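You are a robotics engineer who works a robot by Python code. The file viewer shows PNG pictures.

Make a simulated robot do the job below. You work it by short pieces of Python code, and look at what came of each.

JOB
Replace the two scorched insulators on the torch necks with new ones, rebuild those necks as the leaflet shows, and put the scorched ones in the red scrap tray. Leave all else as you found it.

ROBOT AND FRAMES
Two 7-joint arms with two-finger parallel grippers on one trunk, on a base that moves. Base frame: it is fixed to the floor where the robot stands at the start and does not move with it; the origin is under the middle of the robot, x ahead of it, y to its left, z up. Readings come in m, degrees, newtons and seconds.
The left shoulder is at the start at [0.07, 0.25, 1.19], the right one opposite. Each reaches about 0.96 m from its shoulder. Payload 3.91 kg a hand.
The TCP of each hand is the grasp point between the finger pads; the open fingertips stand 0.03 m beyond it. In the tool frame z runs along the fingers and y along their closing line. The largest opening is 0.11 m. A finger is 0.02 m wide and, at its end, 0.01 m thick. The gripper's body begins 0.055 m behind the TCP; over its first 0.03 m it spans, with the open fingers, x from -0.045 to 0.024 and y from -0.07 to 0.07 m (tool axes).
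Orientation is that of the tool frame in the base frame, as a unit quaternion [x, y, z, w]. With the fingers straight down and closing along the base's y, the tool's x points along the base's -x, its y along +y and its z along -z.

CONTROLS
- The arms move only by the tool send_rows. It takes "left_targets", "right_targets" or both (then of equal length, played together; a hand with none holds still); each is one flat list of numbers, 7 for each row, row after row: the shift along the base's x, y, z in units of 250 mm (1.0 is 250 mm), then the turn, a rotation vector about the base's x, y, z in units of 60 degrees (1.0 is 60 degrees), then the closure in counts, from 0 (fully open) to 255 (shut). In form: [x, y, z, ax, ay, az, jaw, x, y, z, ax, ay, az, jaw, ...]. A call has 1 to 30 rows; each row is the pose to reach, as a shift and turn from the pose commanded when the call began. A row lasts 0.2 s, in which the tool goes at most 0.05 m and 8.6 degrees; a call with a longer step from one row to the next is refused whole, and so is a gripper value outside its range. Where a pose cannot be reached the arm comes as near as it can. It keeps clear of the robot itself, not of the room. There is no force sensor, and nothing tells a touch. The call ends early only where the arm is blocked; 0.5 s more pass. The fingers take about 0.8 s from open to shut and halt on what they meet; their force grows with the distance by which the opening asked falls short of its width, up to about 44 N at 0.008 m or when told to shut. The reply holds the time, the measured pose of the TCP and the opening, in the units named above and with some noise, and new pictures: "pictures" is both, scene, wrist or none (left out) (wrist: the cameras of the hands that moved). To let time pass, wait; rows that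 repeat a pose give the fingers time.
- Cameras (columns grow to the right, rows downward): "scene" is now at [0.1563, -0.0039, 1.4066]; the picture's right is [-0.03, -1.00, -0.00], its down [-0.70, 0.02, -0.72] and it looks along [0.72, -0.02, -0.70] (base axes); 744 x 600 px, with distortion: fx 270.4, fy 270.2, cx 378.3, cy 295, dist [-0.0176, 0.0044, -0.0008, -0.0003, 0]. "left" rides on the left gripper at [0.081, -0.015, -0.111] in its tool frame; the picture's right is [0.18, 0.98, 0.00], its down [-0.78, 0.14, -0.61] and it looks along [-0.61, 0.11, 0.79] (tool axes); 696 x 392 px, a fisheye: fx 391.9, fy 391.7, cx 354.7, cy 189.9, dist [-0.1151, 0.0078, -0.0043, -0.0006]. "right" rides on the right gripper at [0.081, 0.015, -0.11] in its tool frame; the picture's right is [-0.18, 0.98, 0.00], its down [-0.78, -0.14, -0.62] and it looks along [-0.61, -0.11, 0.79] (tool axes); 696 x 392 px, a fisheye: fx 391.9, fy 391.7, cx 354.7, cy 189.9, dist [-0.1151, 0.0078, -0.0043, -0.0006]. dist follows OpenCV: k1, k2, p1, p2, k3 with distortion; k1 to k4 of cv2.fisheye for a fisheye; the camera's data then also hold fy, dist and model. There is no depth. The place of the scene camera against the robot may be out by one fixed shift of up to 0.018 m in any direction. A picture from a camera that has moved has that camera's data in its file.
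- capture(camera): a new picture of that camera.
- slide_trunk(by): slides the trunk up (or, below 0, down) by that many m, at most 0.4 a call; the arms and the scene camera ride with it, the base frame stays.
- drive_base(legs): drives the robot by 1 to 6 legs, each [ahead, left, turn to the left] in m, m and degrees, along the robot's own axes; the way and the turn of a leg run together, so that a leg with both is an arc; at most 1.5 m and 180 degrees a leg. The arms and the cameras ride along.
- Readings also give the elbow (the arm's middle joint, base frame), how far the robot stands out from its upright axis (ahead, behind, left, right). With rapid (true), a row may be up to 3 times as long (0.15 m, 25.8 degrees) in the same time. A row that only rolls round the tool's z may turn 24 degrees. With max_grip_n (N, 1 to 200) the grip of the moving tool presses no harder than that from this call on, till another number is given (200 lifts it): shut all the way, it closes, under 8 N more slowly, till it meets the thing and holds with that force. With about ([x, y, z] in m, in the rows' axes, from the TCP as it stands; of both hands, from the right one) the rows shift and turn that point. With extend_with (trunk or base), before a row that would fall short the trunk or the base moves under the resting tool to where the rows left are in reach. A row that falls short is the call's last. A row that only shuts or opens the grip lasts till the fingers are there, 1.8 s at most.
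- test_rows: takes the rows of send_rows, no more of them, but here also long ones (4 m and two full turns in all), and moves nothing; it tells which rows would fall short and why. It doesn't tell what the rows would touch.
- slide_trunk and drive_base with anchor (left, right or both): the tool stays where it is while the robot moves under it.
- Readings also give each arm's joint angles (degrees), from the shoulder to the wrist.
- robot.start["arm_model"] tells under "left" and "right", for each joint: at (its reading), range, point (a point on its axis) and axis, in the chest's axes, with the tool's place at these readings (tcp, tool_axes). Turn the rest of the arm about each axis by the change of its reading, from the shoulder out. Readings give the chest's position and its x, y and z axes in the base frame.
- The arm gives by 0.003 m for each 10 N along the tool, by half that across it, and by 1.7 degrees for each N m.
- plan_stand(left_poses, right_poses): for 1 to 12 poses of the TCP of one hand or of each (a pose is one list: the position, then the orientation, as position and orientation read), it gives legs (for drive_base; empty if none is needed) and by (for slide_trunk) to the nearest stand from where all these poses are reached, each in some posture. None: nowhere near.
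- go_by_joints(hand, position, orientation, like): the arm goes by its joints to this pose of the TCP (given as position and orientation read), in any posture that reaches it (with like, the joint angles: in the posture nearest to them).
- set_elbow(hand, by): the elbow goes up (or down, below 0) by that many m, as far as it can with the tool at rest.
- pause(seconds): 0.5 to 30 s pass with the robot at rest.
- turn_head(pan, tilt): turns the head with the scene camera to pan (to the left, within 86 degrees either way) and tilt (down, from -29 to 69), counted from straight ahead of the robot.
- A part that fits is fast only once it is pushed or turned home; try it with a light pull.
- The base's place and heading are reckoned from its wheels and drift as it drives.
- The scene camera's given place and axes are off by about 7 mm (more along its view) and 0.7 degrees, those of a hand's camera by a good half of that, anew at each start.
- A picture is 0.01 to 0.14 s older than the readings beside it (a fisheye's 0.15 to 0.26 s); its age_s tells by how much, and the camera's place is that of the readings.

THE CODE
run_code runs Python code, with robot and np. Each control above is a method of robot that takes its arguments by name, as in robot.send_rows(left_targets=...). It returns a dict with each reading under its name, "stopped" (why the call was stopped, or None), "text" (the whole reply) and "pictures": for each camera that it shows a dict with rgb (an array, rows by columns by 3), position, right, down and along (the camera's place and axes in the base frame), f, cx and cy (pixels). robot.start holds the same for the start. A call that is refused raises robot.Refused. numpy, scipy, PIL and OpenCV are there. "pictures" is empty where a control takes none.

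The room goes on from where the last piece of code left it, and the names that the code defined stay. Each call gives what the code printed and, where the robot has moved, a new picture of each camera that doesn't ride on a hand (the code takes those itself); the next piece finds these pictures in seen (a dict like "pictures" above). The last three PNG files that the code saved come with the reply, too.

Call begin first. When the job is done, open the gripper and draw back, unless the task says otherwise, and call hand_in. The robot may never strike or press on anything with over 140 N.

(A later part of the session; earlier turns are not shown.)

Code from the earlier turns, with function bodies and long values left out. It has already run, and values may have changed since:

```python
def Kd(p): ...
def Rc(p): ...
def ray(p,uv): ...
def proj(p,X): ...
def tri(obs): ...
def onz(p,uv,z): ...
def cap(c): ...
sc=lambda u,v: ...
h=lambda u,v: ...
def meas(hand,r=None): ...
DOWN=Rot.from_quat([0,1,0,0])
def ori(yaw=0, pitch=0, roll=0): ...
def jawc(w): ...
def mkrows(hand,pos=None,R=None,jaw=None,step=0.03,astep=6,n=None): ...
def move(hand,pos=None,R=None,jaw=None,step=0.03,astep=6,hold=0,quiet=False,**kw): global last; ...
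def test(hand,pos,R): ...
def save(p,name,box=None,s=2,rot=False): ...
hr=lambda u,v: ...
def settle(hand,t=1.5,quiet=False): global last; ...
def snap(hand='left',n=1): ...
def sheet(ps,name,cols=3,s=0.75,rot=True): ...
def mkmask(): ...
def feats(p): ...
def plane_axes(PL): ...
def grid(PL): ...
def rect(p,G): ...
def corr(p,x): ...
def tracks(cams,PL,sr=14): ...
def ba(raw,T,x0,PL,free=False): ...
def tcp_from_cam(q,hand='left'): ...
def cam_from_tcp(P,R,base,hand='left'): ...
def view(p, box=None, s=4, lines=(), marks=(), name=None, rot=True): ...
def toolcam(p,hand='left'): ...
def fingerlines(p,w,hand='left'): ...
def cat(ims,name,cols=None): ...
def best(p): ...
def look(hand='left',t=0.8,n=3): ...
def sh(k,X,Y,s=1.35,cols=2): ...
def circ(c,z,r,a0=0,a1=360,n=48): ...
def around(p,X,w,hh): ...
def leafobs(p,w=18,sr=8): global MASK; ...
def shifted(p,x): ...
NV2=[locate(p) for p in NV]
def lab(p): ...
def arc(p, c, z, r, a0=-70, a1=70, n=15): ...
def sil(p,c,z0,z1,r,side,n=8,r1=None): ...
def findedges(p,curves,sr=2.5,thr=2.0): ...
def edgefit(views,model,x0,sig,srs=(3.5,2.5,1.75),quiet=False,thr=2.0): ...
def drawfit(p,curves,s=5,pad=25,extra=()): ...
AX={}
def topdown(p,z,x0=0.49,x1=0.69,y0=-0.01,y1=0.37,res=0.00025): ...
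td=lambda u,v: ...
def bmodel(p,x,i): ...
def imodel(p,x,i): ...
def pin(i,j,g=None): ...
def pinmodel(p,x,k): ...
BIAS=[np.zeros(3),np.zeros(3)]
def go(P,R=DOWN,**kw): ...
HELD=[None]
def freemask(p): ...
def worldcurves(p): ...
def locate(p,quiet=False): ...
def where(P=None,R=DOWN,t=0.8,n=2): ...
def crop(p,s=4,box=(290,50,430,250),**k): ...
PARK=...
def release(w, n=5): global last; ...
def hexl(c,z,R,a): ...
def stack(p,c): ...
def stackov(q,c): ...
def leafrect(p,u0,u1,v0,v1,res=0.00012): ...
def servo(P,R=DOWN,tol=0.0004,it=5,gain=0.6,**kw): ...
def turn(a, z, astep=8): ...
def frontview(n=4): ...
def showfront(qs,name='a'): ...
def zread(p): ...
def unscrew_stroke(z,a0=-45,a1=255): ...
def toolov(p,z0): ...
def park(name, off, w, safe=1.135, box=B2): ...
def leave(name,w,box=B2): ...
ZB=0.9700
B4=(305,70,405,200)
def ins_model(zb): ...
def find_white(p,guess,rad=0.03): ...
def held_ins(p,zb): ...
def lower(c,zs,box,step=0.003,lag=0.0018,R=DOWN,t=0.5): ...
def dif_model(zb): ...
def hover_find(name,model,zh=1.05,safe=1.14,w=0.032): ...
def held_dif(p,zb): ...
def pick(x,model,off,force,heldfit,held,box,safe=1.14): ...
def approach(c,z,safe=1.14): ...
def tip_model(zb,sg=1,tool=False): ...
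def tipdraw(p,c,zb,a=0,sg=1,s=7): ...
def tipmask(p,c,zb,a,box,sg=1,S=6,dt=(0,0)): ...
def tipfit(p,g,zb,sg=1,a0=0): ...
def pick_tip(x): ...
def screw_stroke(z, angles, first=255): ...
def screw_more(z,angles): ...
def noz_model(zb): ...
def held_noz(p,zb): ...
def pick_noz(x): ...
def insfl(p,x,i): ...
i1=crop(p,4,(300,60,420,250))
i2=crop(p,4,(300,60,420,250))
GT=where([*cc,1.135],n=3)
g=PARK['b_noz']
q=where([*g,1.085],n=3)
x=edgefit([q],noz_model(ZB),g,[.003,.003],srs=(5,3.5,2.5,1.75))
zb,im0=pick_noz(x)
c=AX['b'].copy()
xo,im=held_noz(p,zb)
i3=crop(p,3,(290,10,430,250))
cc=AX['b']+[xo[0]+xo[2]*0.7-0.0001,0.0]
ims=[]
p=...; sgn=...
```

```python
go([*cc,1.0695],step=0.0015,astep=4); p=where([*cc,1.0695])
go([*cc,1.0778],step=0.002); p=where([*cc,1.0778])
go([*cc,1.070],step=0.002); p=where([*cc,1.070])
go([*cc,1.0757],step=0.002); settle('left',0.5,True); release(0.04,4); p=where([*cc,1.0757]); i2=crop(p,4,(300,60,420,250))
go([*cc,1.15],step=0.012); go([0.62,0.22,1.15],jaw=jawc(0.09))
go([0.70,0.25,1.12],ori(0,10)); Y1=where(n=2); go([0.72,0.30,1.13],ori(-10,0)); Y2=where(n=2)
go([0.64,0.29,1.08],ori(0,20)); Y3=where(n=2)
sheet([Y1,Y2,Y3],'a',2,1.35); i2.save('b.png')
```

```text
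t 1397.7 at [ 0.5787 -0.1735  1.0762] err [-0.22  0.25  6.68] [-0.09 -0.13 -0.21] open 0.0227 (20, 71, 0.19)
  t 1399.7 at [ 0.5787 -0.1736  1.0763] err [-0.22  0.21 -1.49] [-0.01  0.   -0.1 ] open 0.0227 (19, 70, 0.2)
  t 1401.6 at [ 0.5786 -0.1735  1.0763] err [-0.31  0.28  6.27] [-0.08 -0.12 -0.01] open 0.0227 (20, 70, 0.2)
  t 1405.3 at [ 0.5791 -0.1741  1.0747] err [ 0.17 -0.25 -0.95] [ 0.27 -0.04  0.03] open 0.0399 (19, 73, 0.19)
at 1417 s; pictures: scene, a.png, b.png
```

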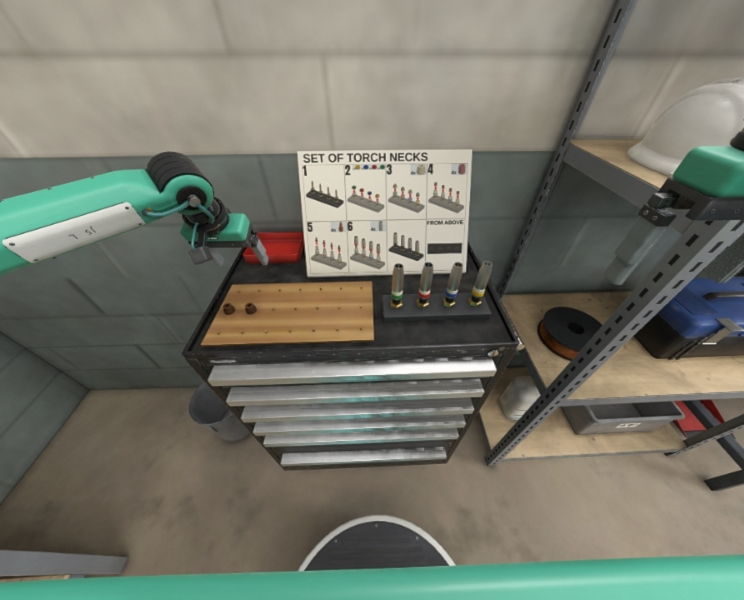

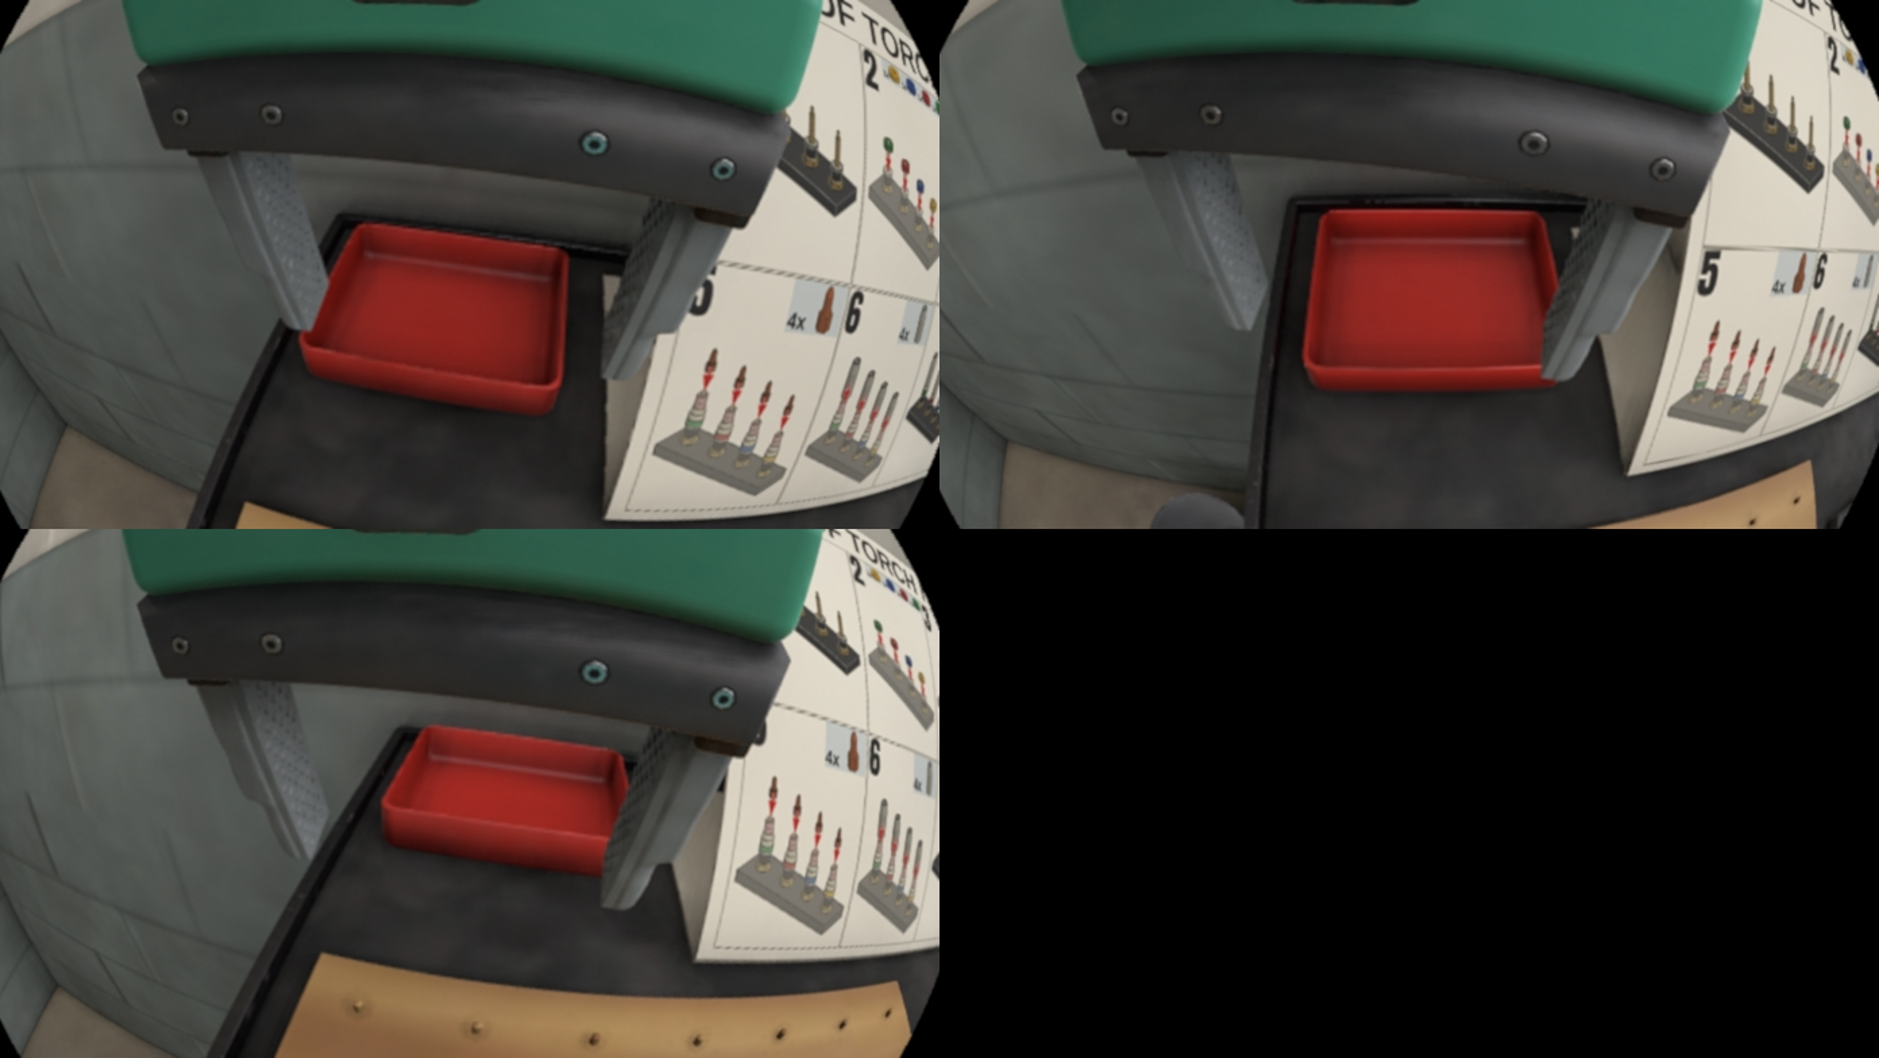

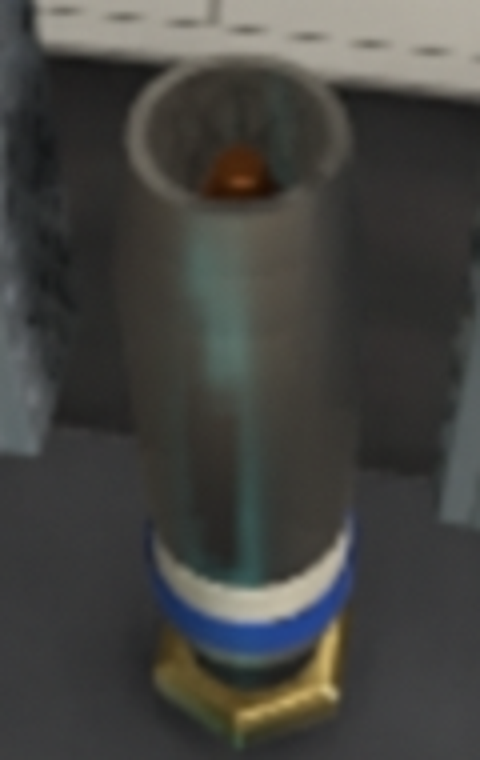

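```python
Y=[Y1,Y2,Y3]
for n,o in {'rim near-left':[(0,303,343),(1,1305,363),(2,384,805)],'rim far-left':[(0,358,224),(1,1322,212),(2,428,727)],'rim far-right':[(0,566,251),(1,1538,213),(2,622,751)],'floor far-left':[(0,366,254),(1,1333,242),(2,432,757)],'floor far-right':[(0,552,279),(1,1524,242),(2,608,780)],'foot near-left':[(0,312,376),(1,1316,389),(2,391,843)],'cab far-left':[(0,340,214),(1,1291,198),(2,402,727)]}.items():
    X,e=tri([(Y[i],sh(i,u,v)) for i,u,v in o]); print(n,np.round(X,4),e)
print('near right',onz(Y1,sh(0,556,386),0.99))
for P in ([0.80,0.30,1.08],[0.80,0.30,1.005],[0.80,0.265,1.005]): test('left',P,DOWN)
```

```text
rim near-left [0.7674 0.3488 0.9891] [[1.4, 0.5], [-1.1, 0.4], [-0.3, -0.7]]
rim far-left [0.8798 0.3498 0.9901] [[-0.7, 0.1], [-0.8, -0.2], [1.3, 0.3]]
rim far-right [0.8783 0.2031 0.9922] [[-0.3, 0.3], [-2.0, -0.0], [2.0, -0.2]]
floor far-left [0.8723 0.3438 0.9689] [[-0.1, -0.3], [-0.8, 0.3], [0.8, 0.1]]
floor far-right [0.8732 0.2098 0.969 ] [[0.3, -0.3], [-2.1, 0.6], [1.7, -0.2]]
foot near-left [0.7617 0.3447 0.9669] [[0.5, 1.1], [-2.0, -0.3], [1.4, -0.5]]
cab far-left [0.9133 0.379  0.9718] [[-0.3, 0.4], [-0.8, -0.3], [1.0, 0.0]]
near right [0.7662656  0.20429981 0.99      ]
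every row is in reach
every row is in reach
every row is in reach
at 1417 s; pictures: scene
```

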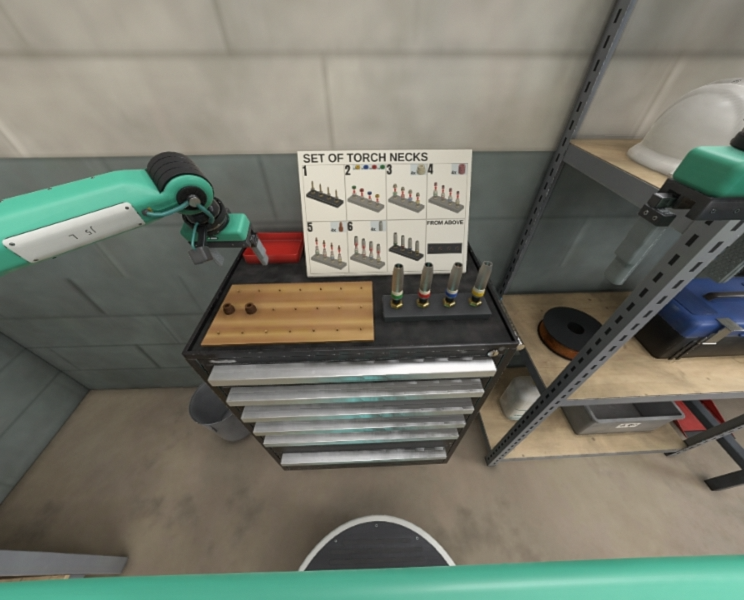

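```python
def pick_old(name):
    x,q,im=hover_find(name,ins_model(ZB),safe=1.09,w=0.034); assert np.linalg.norm(x-PARK[name])<0.003
    BIAS[0]-=0.6*(q['tcp']-[*PARK[name],1.05])
    P=np.array([*x,1.0103]); go([*x,1.025],step=0.01); go(P,step=0.005); servo(P,it=3,tol=0.0008)
    move('left',jaw=255,max_grip_n=25,quiet=True); HELD[0]=(0.012,0.041); p1=where(P)
    go(P+[0,0,0.012],step=0.004); go([*x,1.07],step=0.02); p=where([*x,1.07]); assert 0.014<p['open']<0.02
    return [im,crop(p,4,B4)]
def into_tray(t):
    go([*t,1.07]); p=where([*t,1.07]); BIAS[0]-=0.7*(p['tcp']-[*t,1.07]); go([*t,1.014],step=0.01); p=where([*t,1.014]); e0=p['tcp'][2]-1.014
    for z in np.arange(1.011,0.9995,-0.0015):
        go([*t,z],step=0.002); p=where([*t,z],t=0.5)
        if p['tcp'][2]-z-e0>0.0018: break
    return p,z
ims=pick_old('g_old'); t=np.array([0.835,0.285]); p,z=into_tray(t); cat(ims,'a'); save(p,'b',rot=True)
```

```text
t 1420.6 at [0.577  0.2727 1.0493] err [-0.03 -2.12 -0.67] [ 0.19 -0.18 -0.24] open 0.0339 (23, 25, 0.1)
  fit [576.14, 274.5] n 72 med 0.24
  t 1423.5 at [0.5752 0.2736 1.0096] err [-0.97 -0.92 -0.65] [ 0.16 -0.19 -0.28] open 0.0339 (10, 13, 0.1)
  t 1424.9 at [0.5766 0.274  1.0101] err [ 0.42 -0.46 -0.22] [ 0.22 -0.21 -0.28] open 0.0339 (10, 13, 0.11)
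  t 1427.0 at [0.5768 0.2734 1.0108] err [ 0.65 -1.09  0.51] [ 0.3   0.07 -0.26] open 0.0165 (10, 15, 0.07)
  t 1429.8 at [0.5779 0.2752 1.0701] err [1.74 0.68 0.1 ] [ 0.26  0.05 -0.32] open 0.0165 (35, 26, 0.11)
  t 1432.8 at [0.8365 0.2856 1.0687] err [ 1.47  0.64 -1.28] [ 0.23 -0.25 -0.17] open 0.0165 (0, 0, None)
  t 1435.3 at [0.8372 0.2864 1.0147] err [2.2  1.41 0.67] [ 0.25 -0.25 -0.24] open 0.0165 (0, 0, None)
  t 1437.2 at [0.8356 0.286  1.0118] err [0.59 1.02 0.81] [ 0.22 -0.15 -0.22] open 0.0165 (0, 0, None)
  t 1438.5 at [0.8337 0.2864 1.0105] err [-1.31  1.42  1.03] [ 0.2  -0.22 -0.23] open 0.0165 (0, 0, None)
  t 1439.3 at [0.8343 0.2846 1.0093] err [-0.71 -0.35  1.31] [ 0.26 -0.16 -0.18] open 0.0165 (0, 0, None)
  t 1440.3 at [0.8331 0.2852 1.0075] err [-1.86  0.2   0.95] [ 0.23 -0.23 -0.12] open 0.0165 (0, 0, None)
  t 1441.3 at [0.8341 0.2852 1.0066] err [-0.87  0.17  1.57] [ 0.26 -0.25 -0.17] open 0.0165 (0, 0, None)
  t 1442.2 at [0.8338 0.2851 1.0049] err [-1.19  0.06  1.41] [ 0.2 -0.2 -0.2] open 0.0165 (0, 0, None)
  t 1443.4 at [0.8336 0.2848 1.0049] err [-1.39 -0.16  2.9 ] [ 0.26 -0.28 -0.19] open 0.0165 (0, 0, None)
at 1443 s; pictures: scene, a.png, b.png
```

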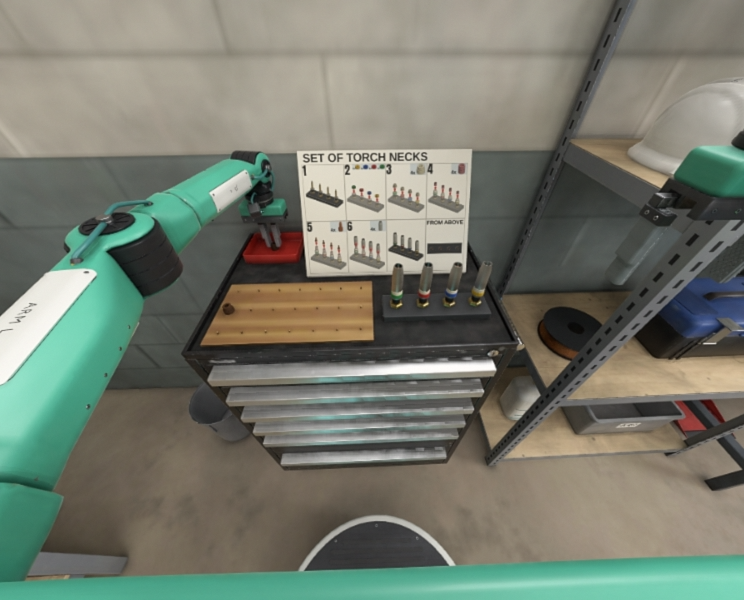

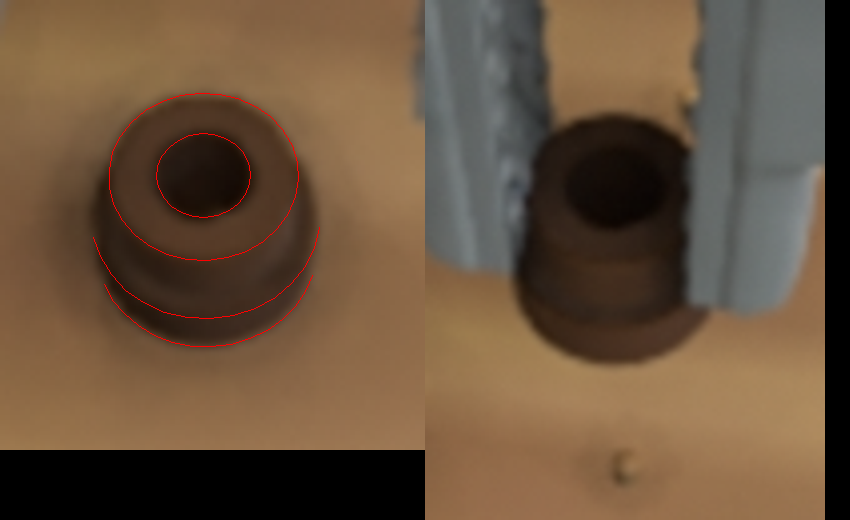

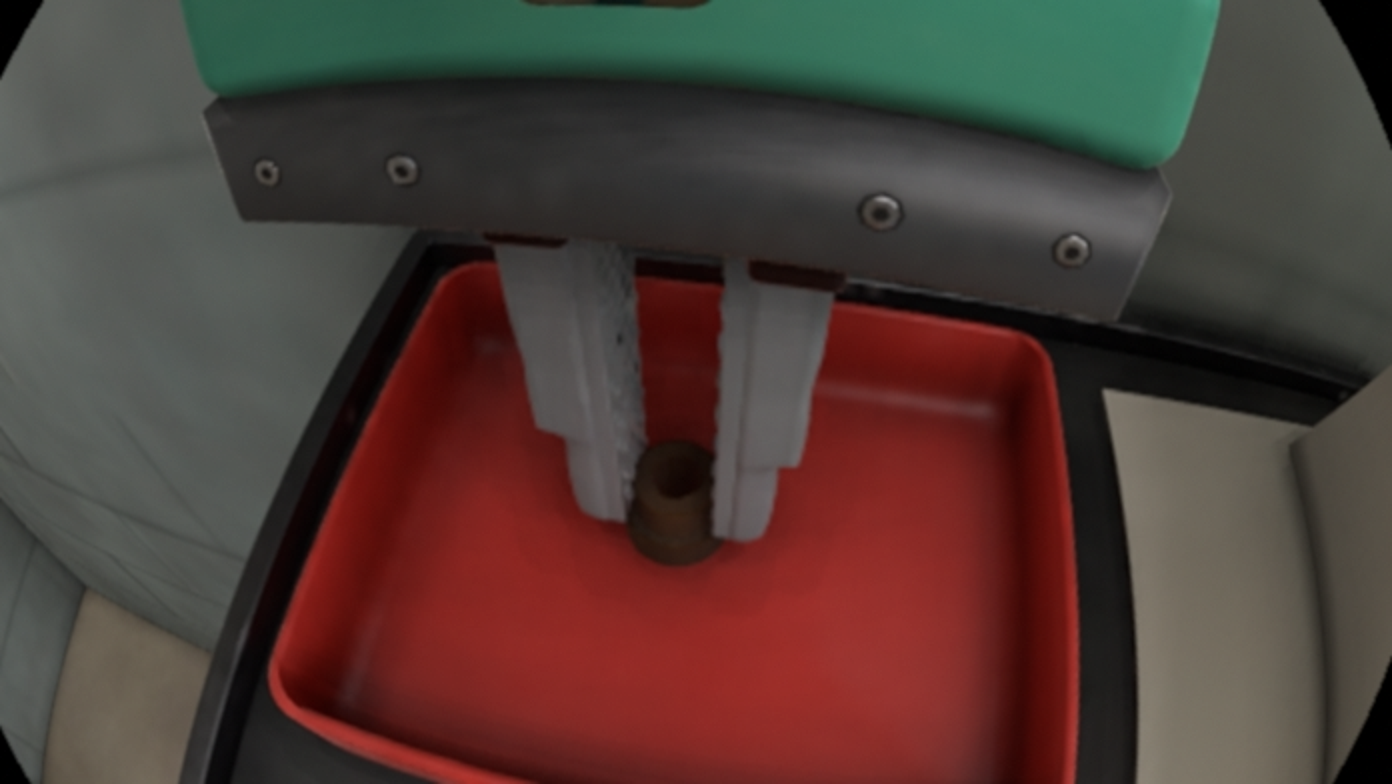

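```python
go([*t,z+0.001],step=0.002); release(0.034,4); go([*t,1.09],step=0.015); go([0.68,0.30,1.09])
ims=pick_old('b_old'); t=np.array([0.797,0.285]); p,z=into_tray(t); cat(ims,'a'); save(p,'b',rot=True)
```

```text
t 1452.0 at [0.5758 0.3253 1.0509] err [-0.53  0.59  0.93] [ 0.04  0.01 -0.25] open 0.0339 (24, 22, 0.15)
  fit [576.45, 323.81] n 75 med 0.23
  t 1455.0 at [0.5762 0.3234 1.0117] err [-0.21 -0.42  1.35] [ 0.1  -0.02 -0.25] open 0.0339 (12, 12, 0.13)
  t 1456.3 at [0.5762 0.3233 1.0109] err [-0.27 -0.53  0.57] [ 0.1   0.01 -0.24] open 0.0339 (12, 12, 0.08)
  t 1458.5 at [0.5754 0.3236 1.0114] err [-1.02 -0.25  1.1 ] [ 0.09 -0.06 -0.26] open 0.0174 (12, 11, 0.05)
  t 1461.5 at [0.5763 0.3234 1.0706] err [-0.12 -0.37  0.64] [ 0.08 -0.05 -0.29] open 0.0174 (28, 20, 0.15)
  t 1464.4 at [0.7946 0.2859 1.0711] err [-2.38  0.87  1.1 ] [ 0.12 -0.03 -0.14] open 0.0174 (0, 0, None)
  t 1466.8 at [0.7987 0.2856 1.0134] err [ 1.69  0.63 -0.58] [ 0.16 -0.03 -0.15] open 0.0174 (0, 0, None)
  t 1467.9 at [0.798  0.2855 1.0107] err [ 0.97  0.54 -0.27] [ 0.15 -0.08 -0.16] open 0.0174 (0, 0, None)
  t 1469.0 at [0.7987 0.2848 1.009 ] err [ 1.74 -0.21 -0.51] [ 0.1   0.03 -0.13] open 0.0174 (0, 0, None)
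  t 1469.9 at [0.7979 0.2858 1.0074] err [ 0.87  0.83 -0.64] [ 0.13 -0.02 -0.15] open 0.0174 (0, 0, None)
  t 1471.4 at [0.7977 0.2854 1.0064] err [ 0.74  0.37 -0.08] [ 0.02 -0.05 -0.15] open 0.0174 (0, 0, None)
  t 1472.4 at [0.7979 0.2855 1.0064] err [0.88 0.46 1.39] [-0.02 -0.08 -0.14] open 0.0174 (0, 0, None)
at 1472 s; pictures: scene, a.png, b.png
```

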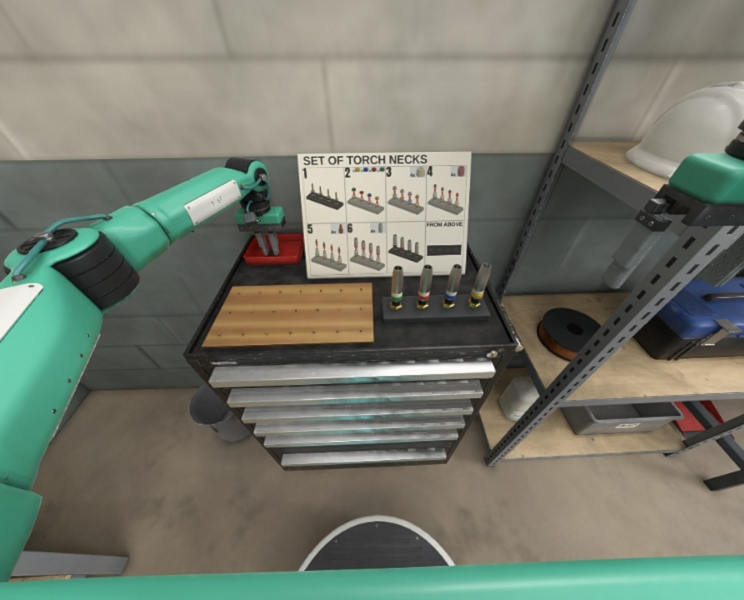

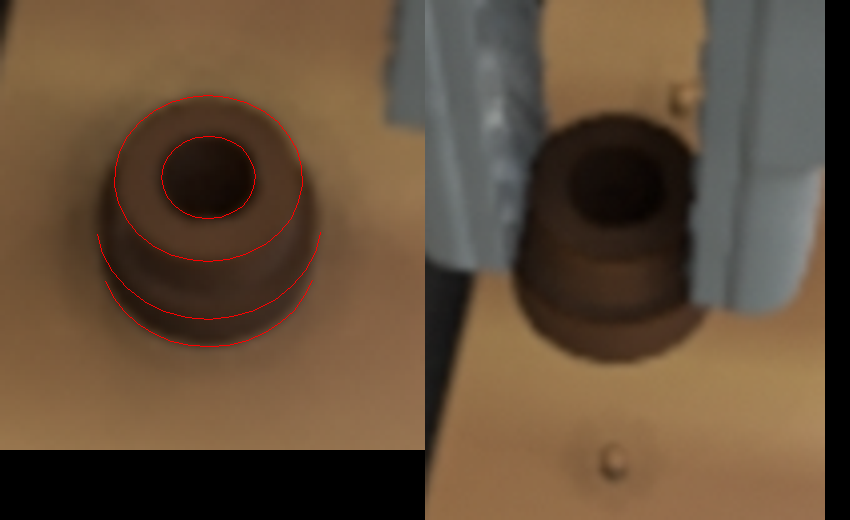

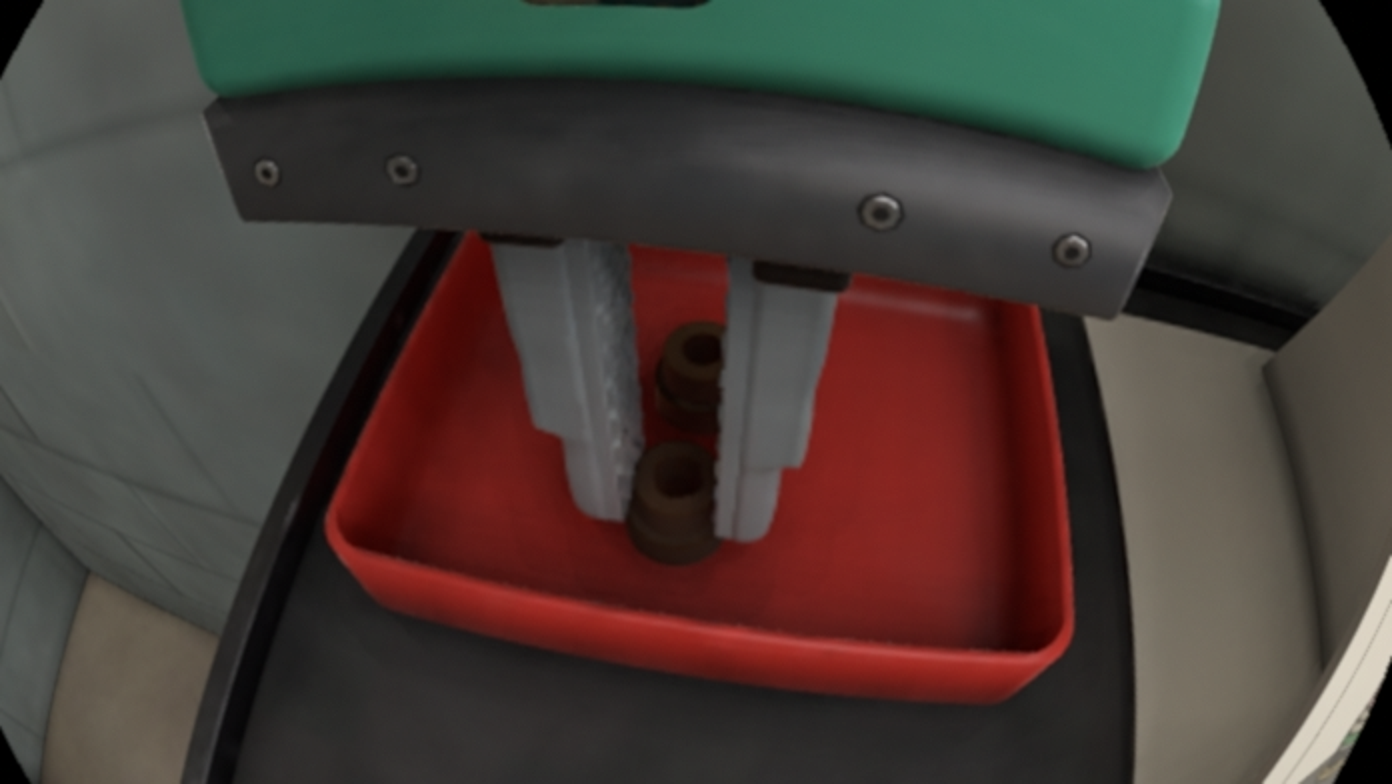

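```python
release(0.034,4); go([*t,1.10],step=0.015); go([0.72,0.29,1.12],ori(0,5),jaw=0,max_grip_n=200); F0=where(n=2)
go([0.56,0.15,1.17]); go([0.50,-0.08,1.16],ori(0,20))
FV=[]
for P,R in [([0.525,-0.08,1.09],ori(0,25)),([0.525,-0.14,1.09],ori(0,25)),([0.53,-0.17,1.15],ori(0,5)),([0.58,-0.17,1.15],ori(0,0)),([0.58,-0.055,1.15],ori(0,0))]:
    go(P,R); FV.append(where(n=3))
vis2={'g':[0,4,3],'r':[0,1,2,3,4],'b':[1,2,3,4],'y':[0,3,4]}
for k in 'grby':
    m=lambda p,x,i:[arc(p,x[:2],x[2],0.00713,-180,180,25)]
    print(k,'before/after'); edgefit([NV2[i] for i in vis2[k]],m,[*AX[k],1.0916],[.002,.002,.003]); edgefit([FV[i] for i in vis2[k]],m,[*AX[k],1.0916],[.002,.002,.003])
sheet([F0,FV[0],FV[1],FV[4]],'a',2,1.35)
```

```text
g before/after
  fit [576.6, -54.39, 1091.63] n 75 med 0.19
  fit [576.62, -54.22, 1090.74] n 75 med 0.2
r before/after
  fit [577.31, -114.03, 1091.75] n 123 med 0.2
  fit [577.68, -113.87, 1091.51] n 119 med 0.2
b before/after
  fit [578.31, -173.61, 1091.72] n 100 med 0.21
  fit [578.23, -173.6, 1090.81] n 100 med 0.21
y before/after
  fit [579.4, -233.31, 1091.34] n 65 med 0.27
  fit [579.62, -233.37, 1091.43] n 61 med 0.28
at 1491 s; pictures: scene, a.png
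```

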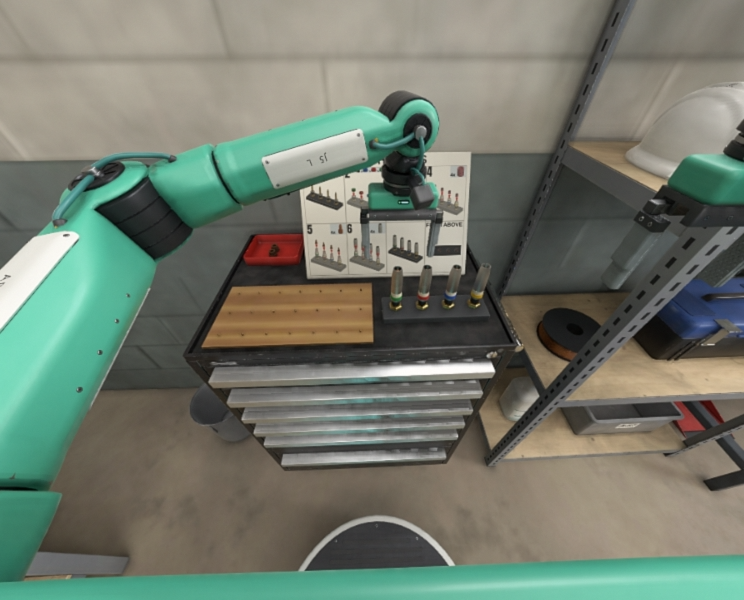

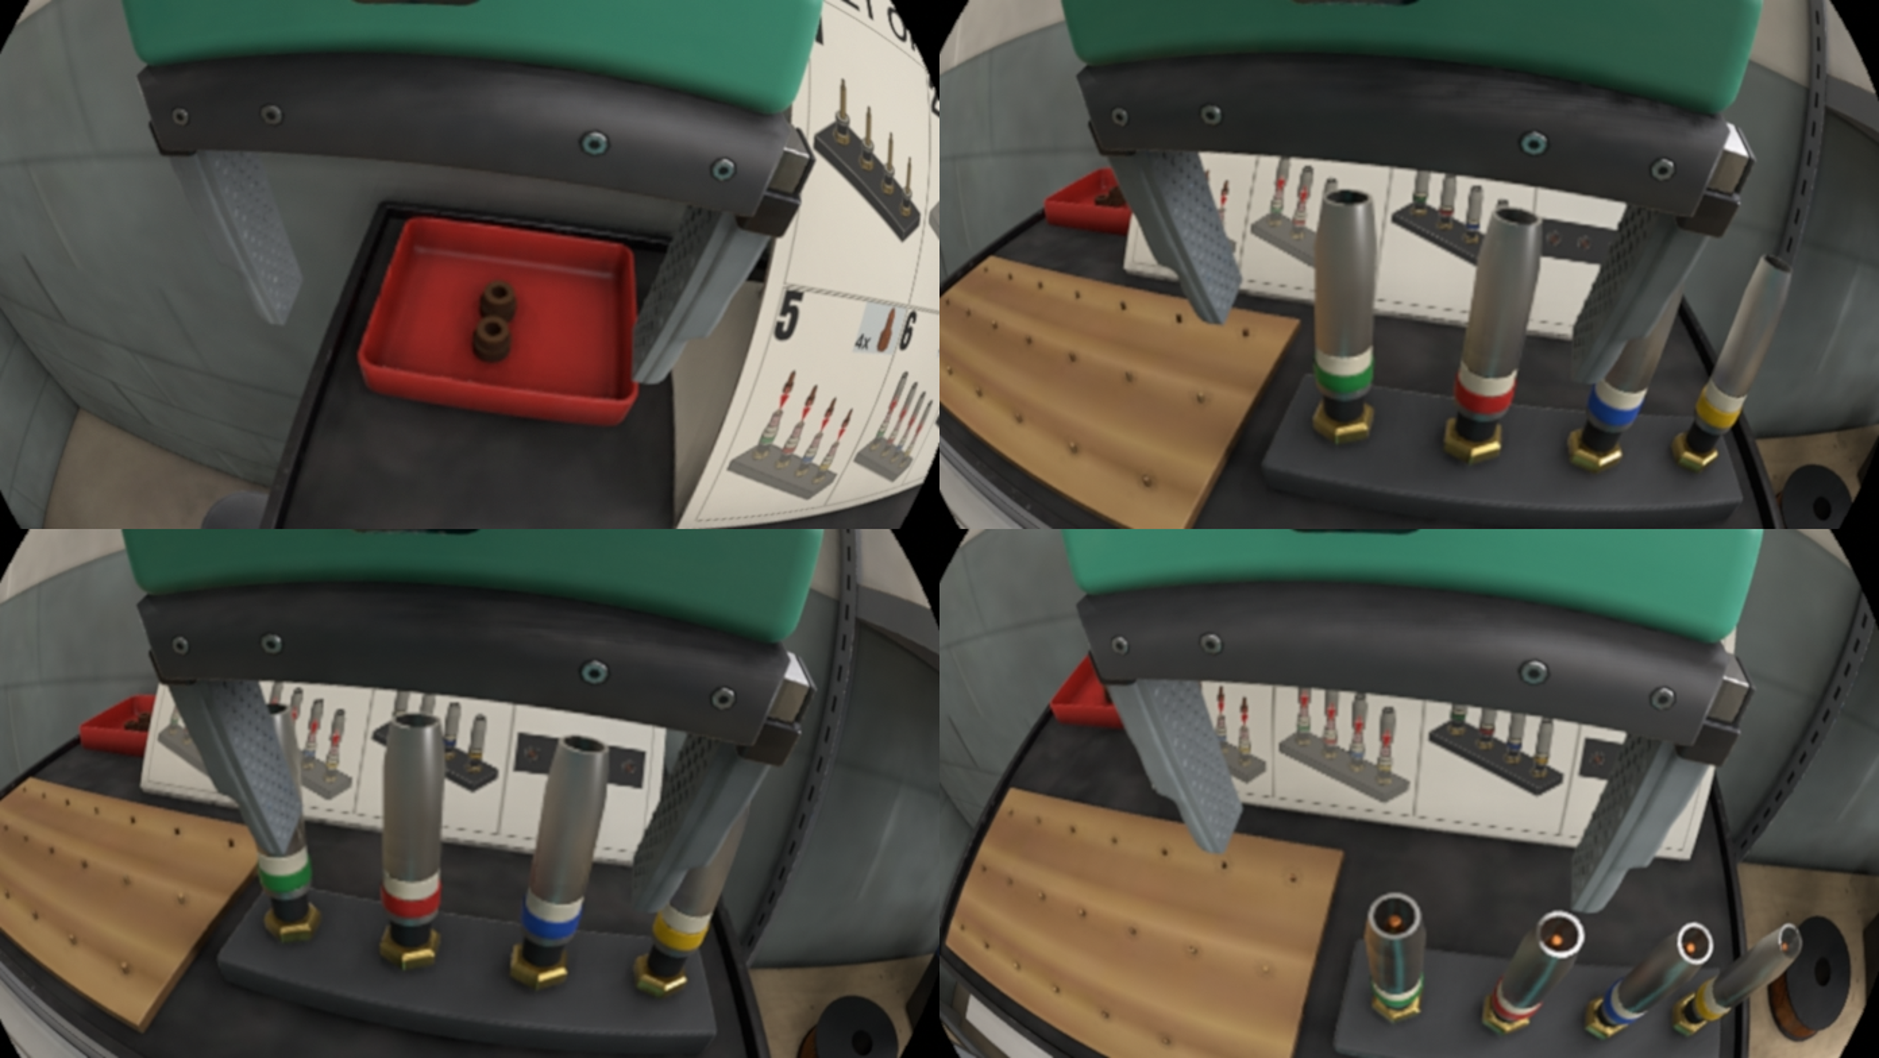

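```python
cat([view(FV[i],around(FV[i],[*AX[k],1.025],70,90),7) for i,k in [(0,'g'),(1,'r'),(1,'b')]],'a')
go([0.55,0.0,1.22]); go([0.45,0.22,1.25],jaw=0); r=robot.pause(seconds=2); print(r['left_position'],r['left_opening'],r['right_opening'])
S=cap('scene'); save(S,'b',(180,120,540,380),4)
```

```text
[0.4526, 0.2194, 1.2498] 0.11 0.1101
at 1498 s; pictures: scene, a.png, b.png
```

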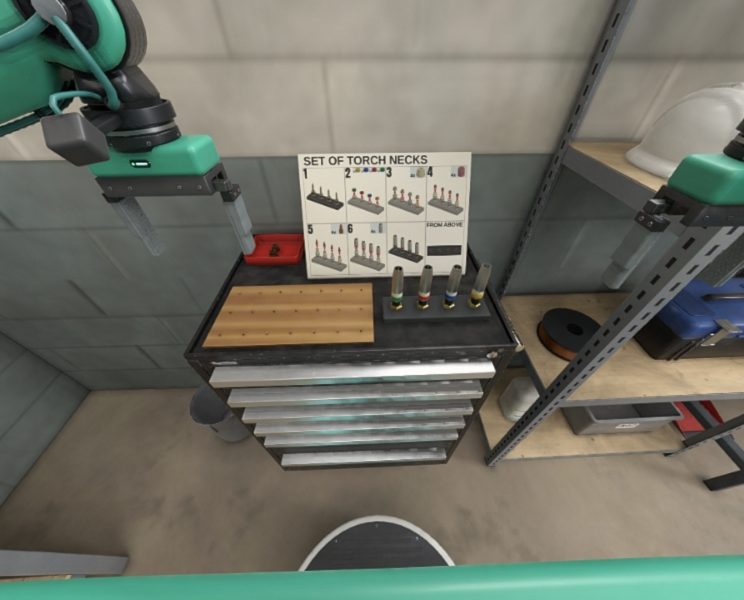

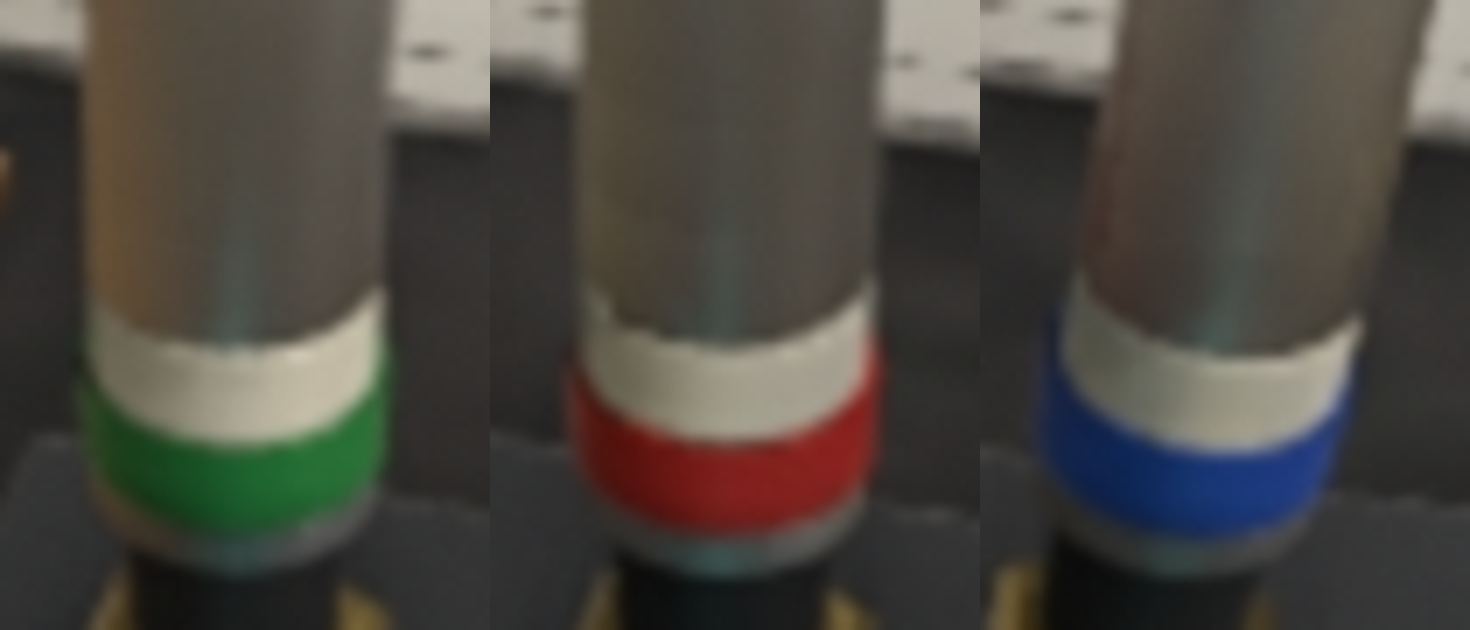

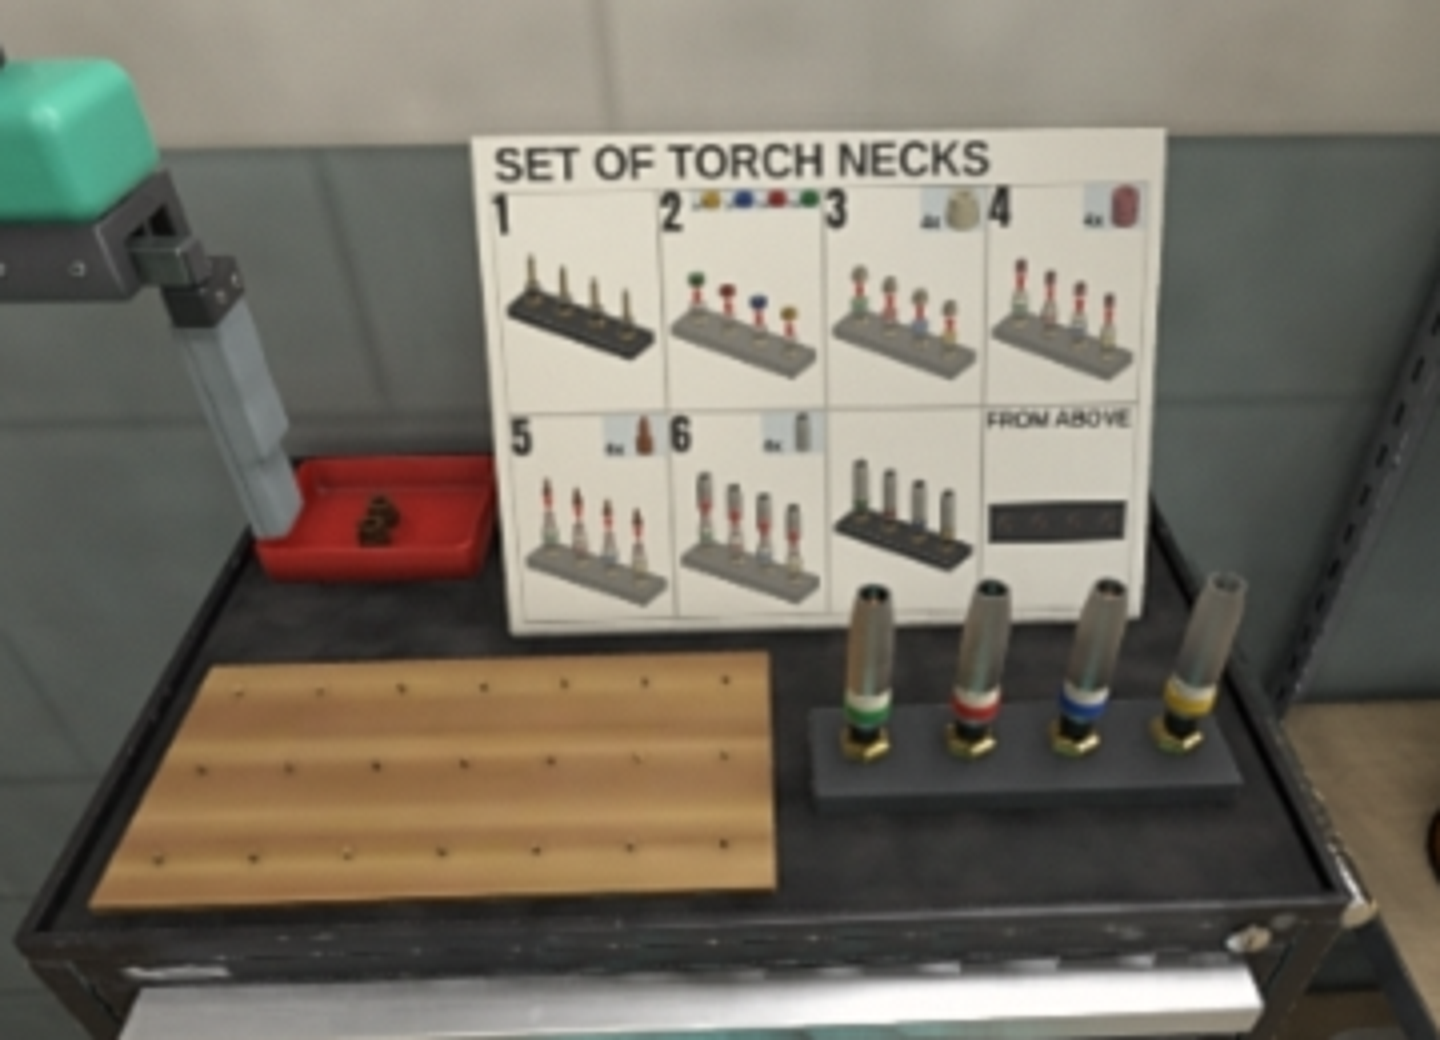

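Request:
hand_in()

```text
Handed in.
```

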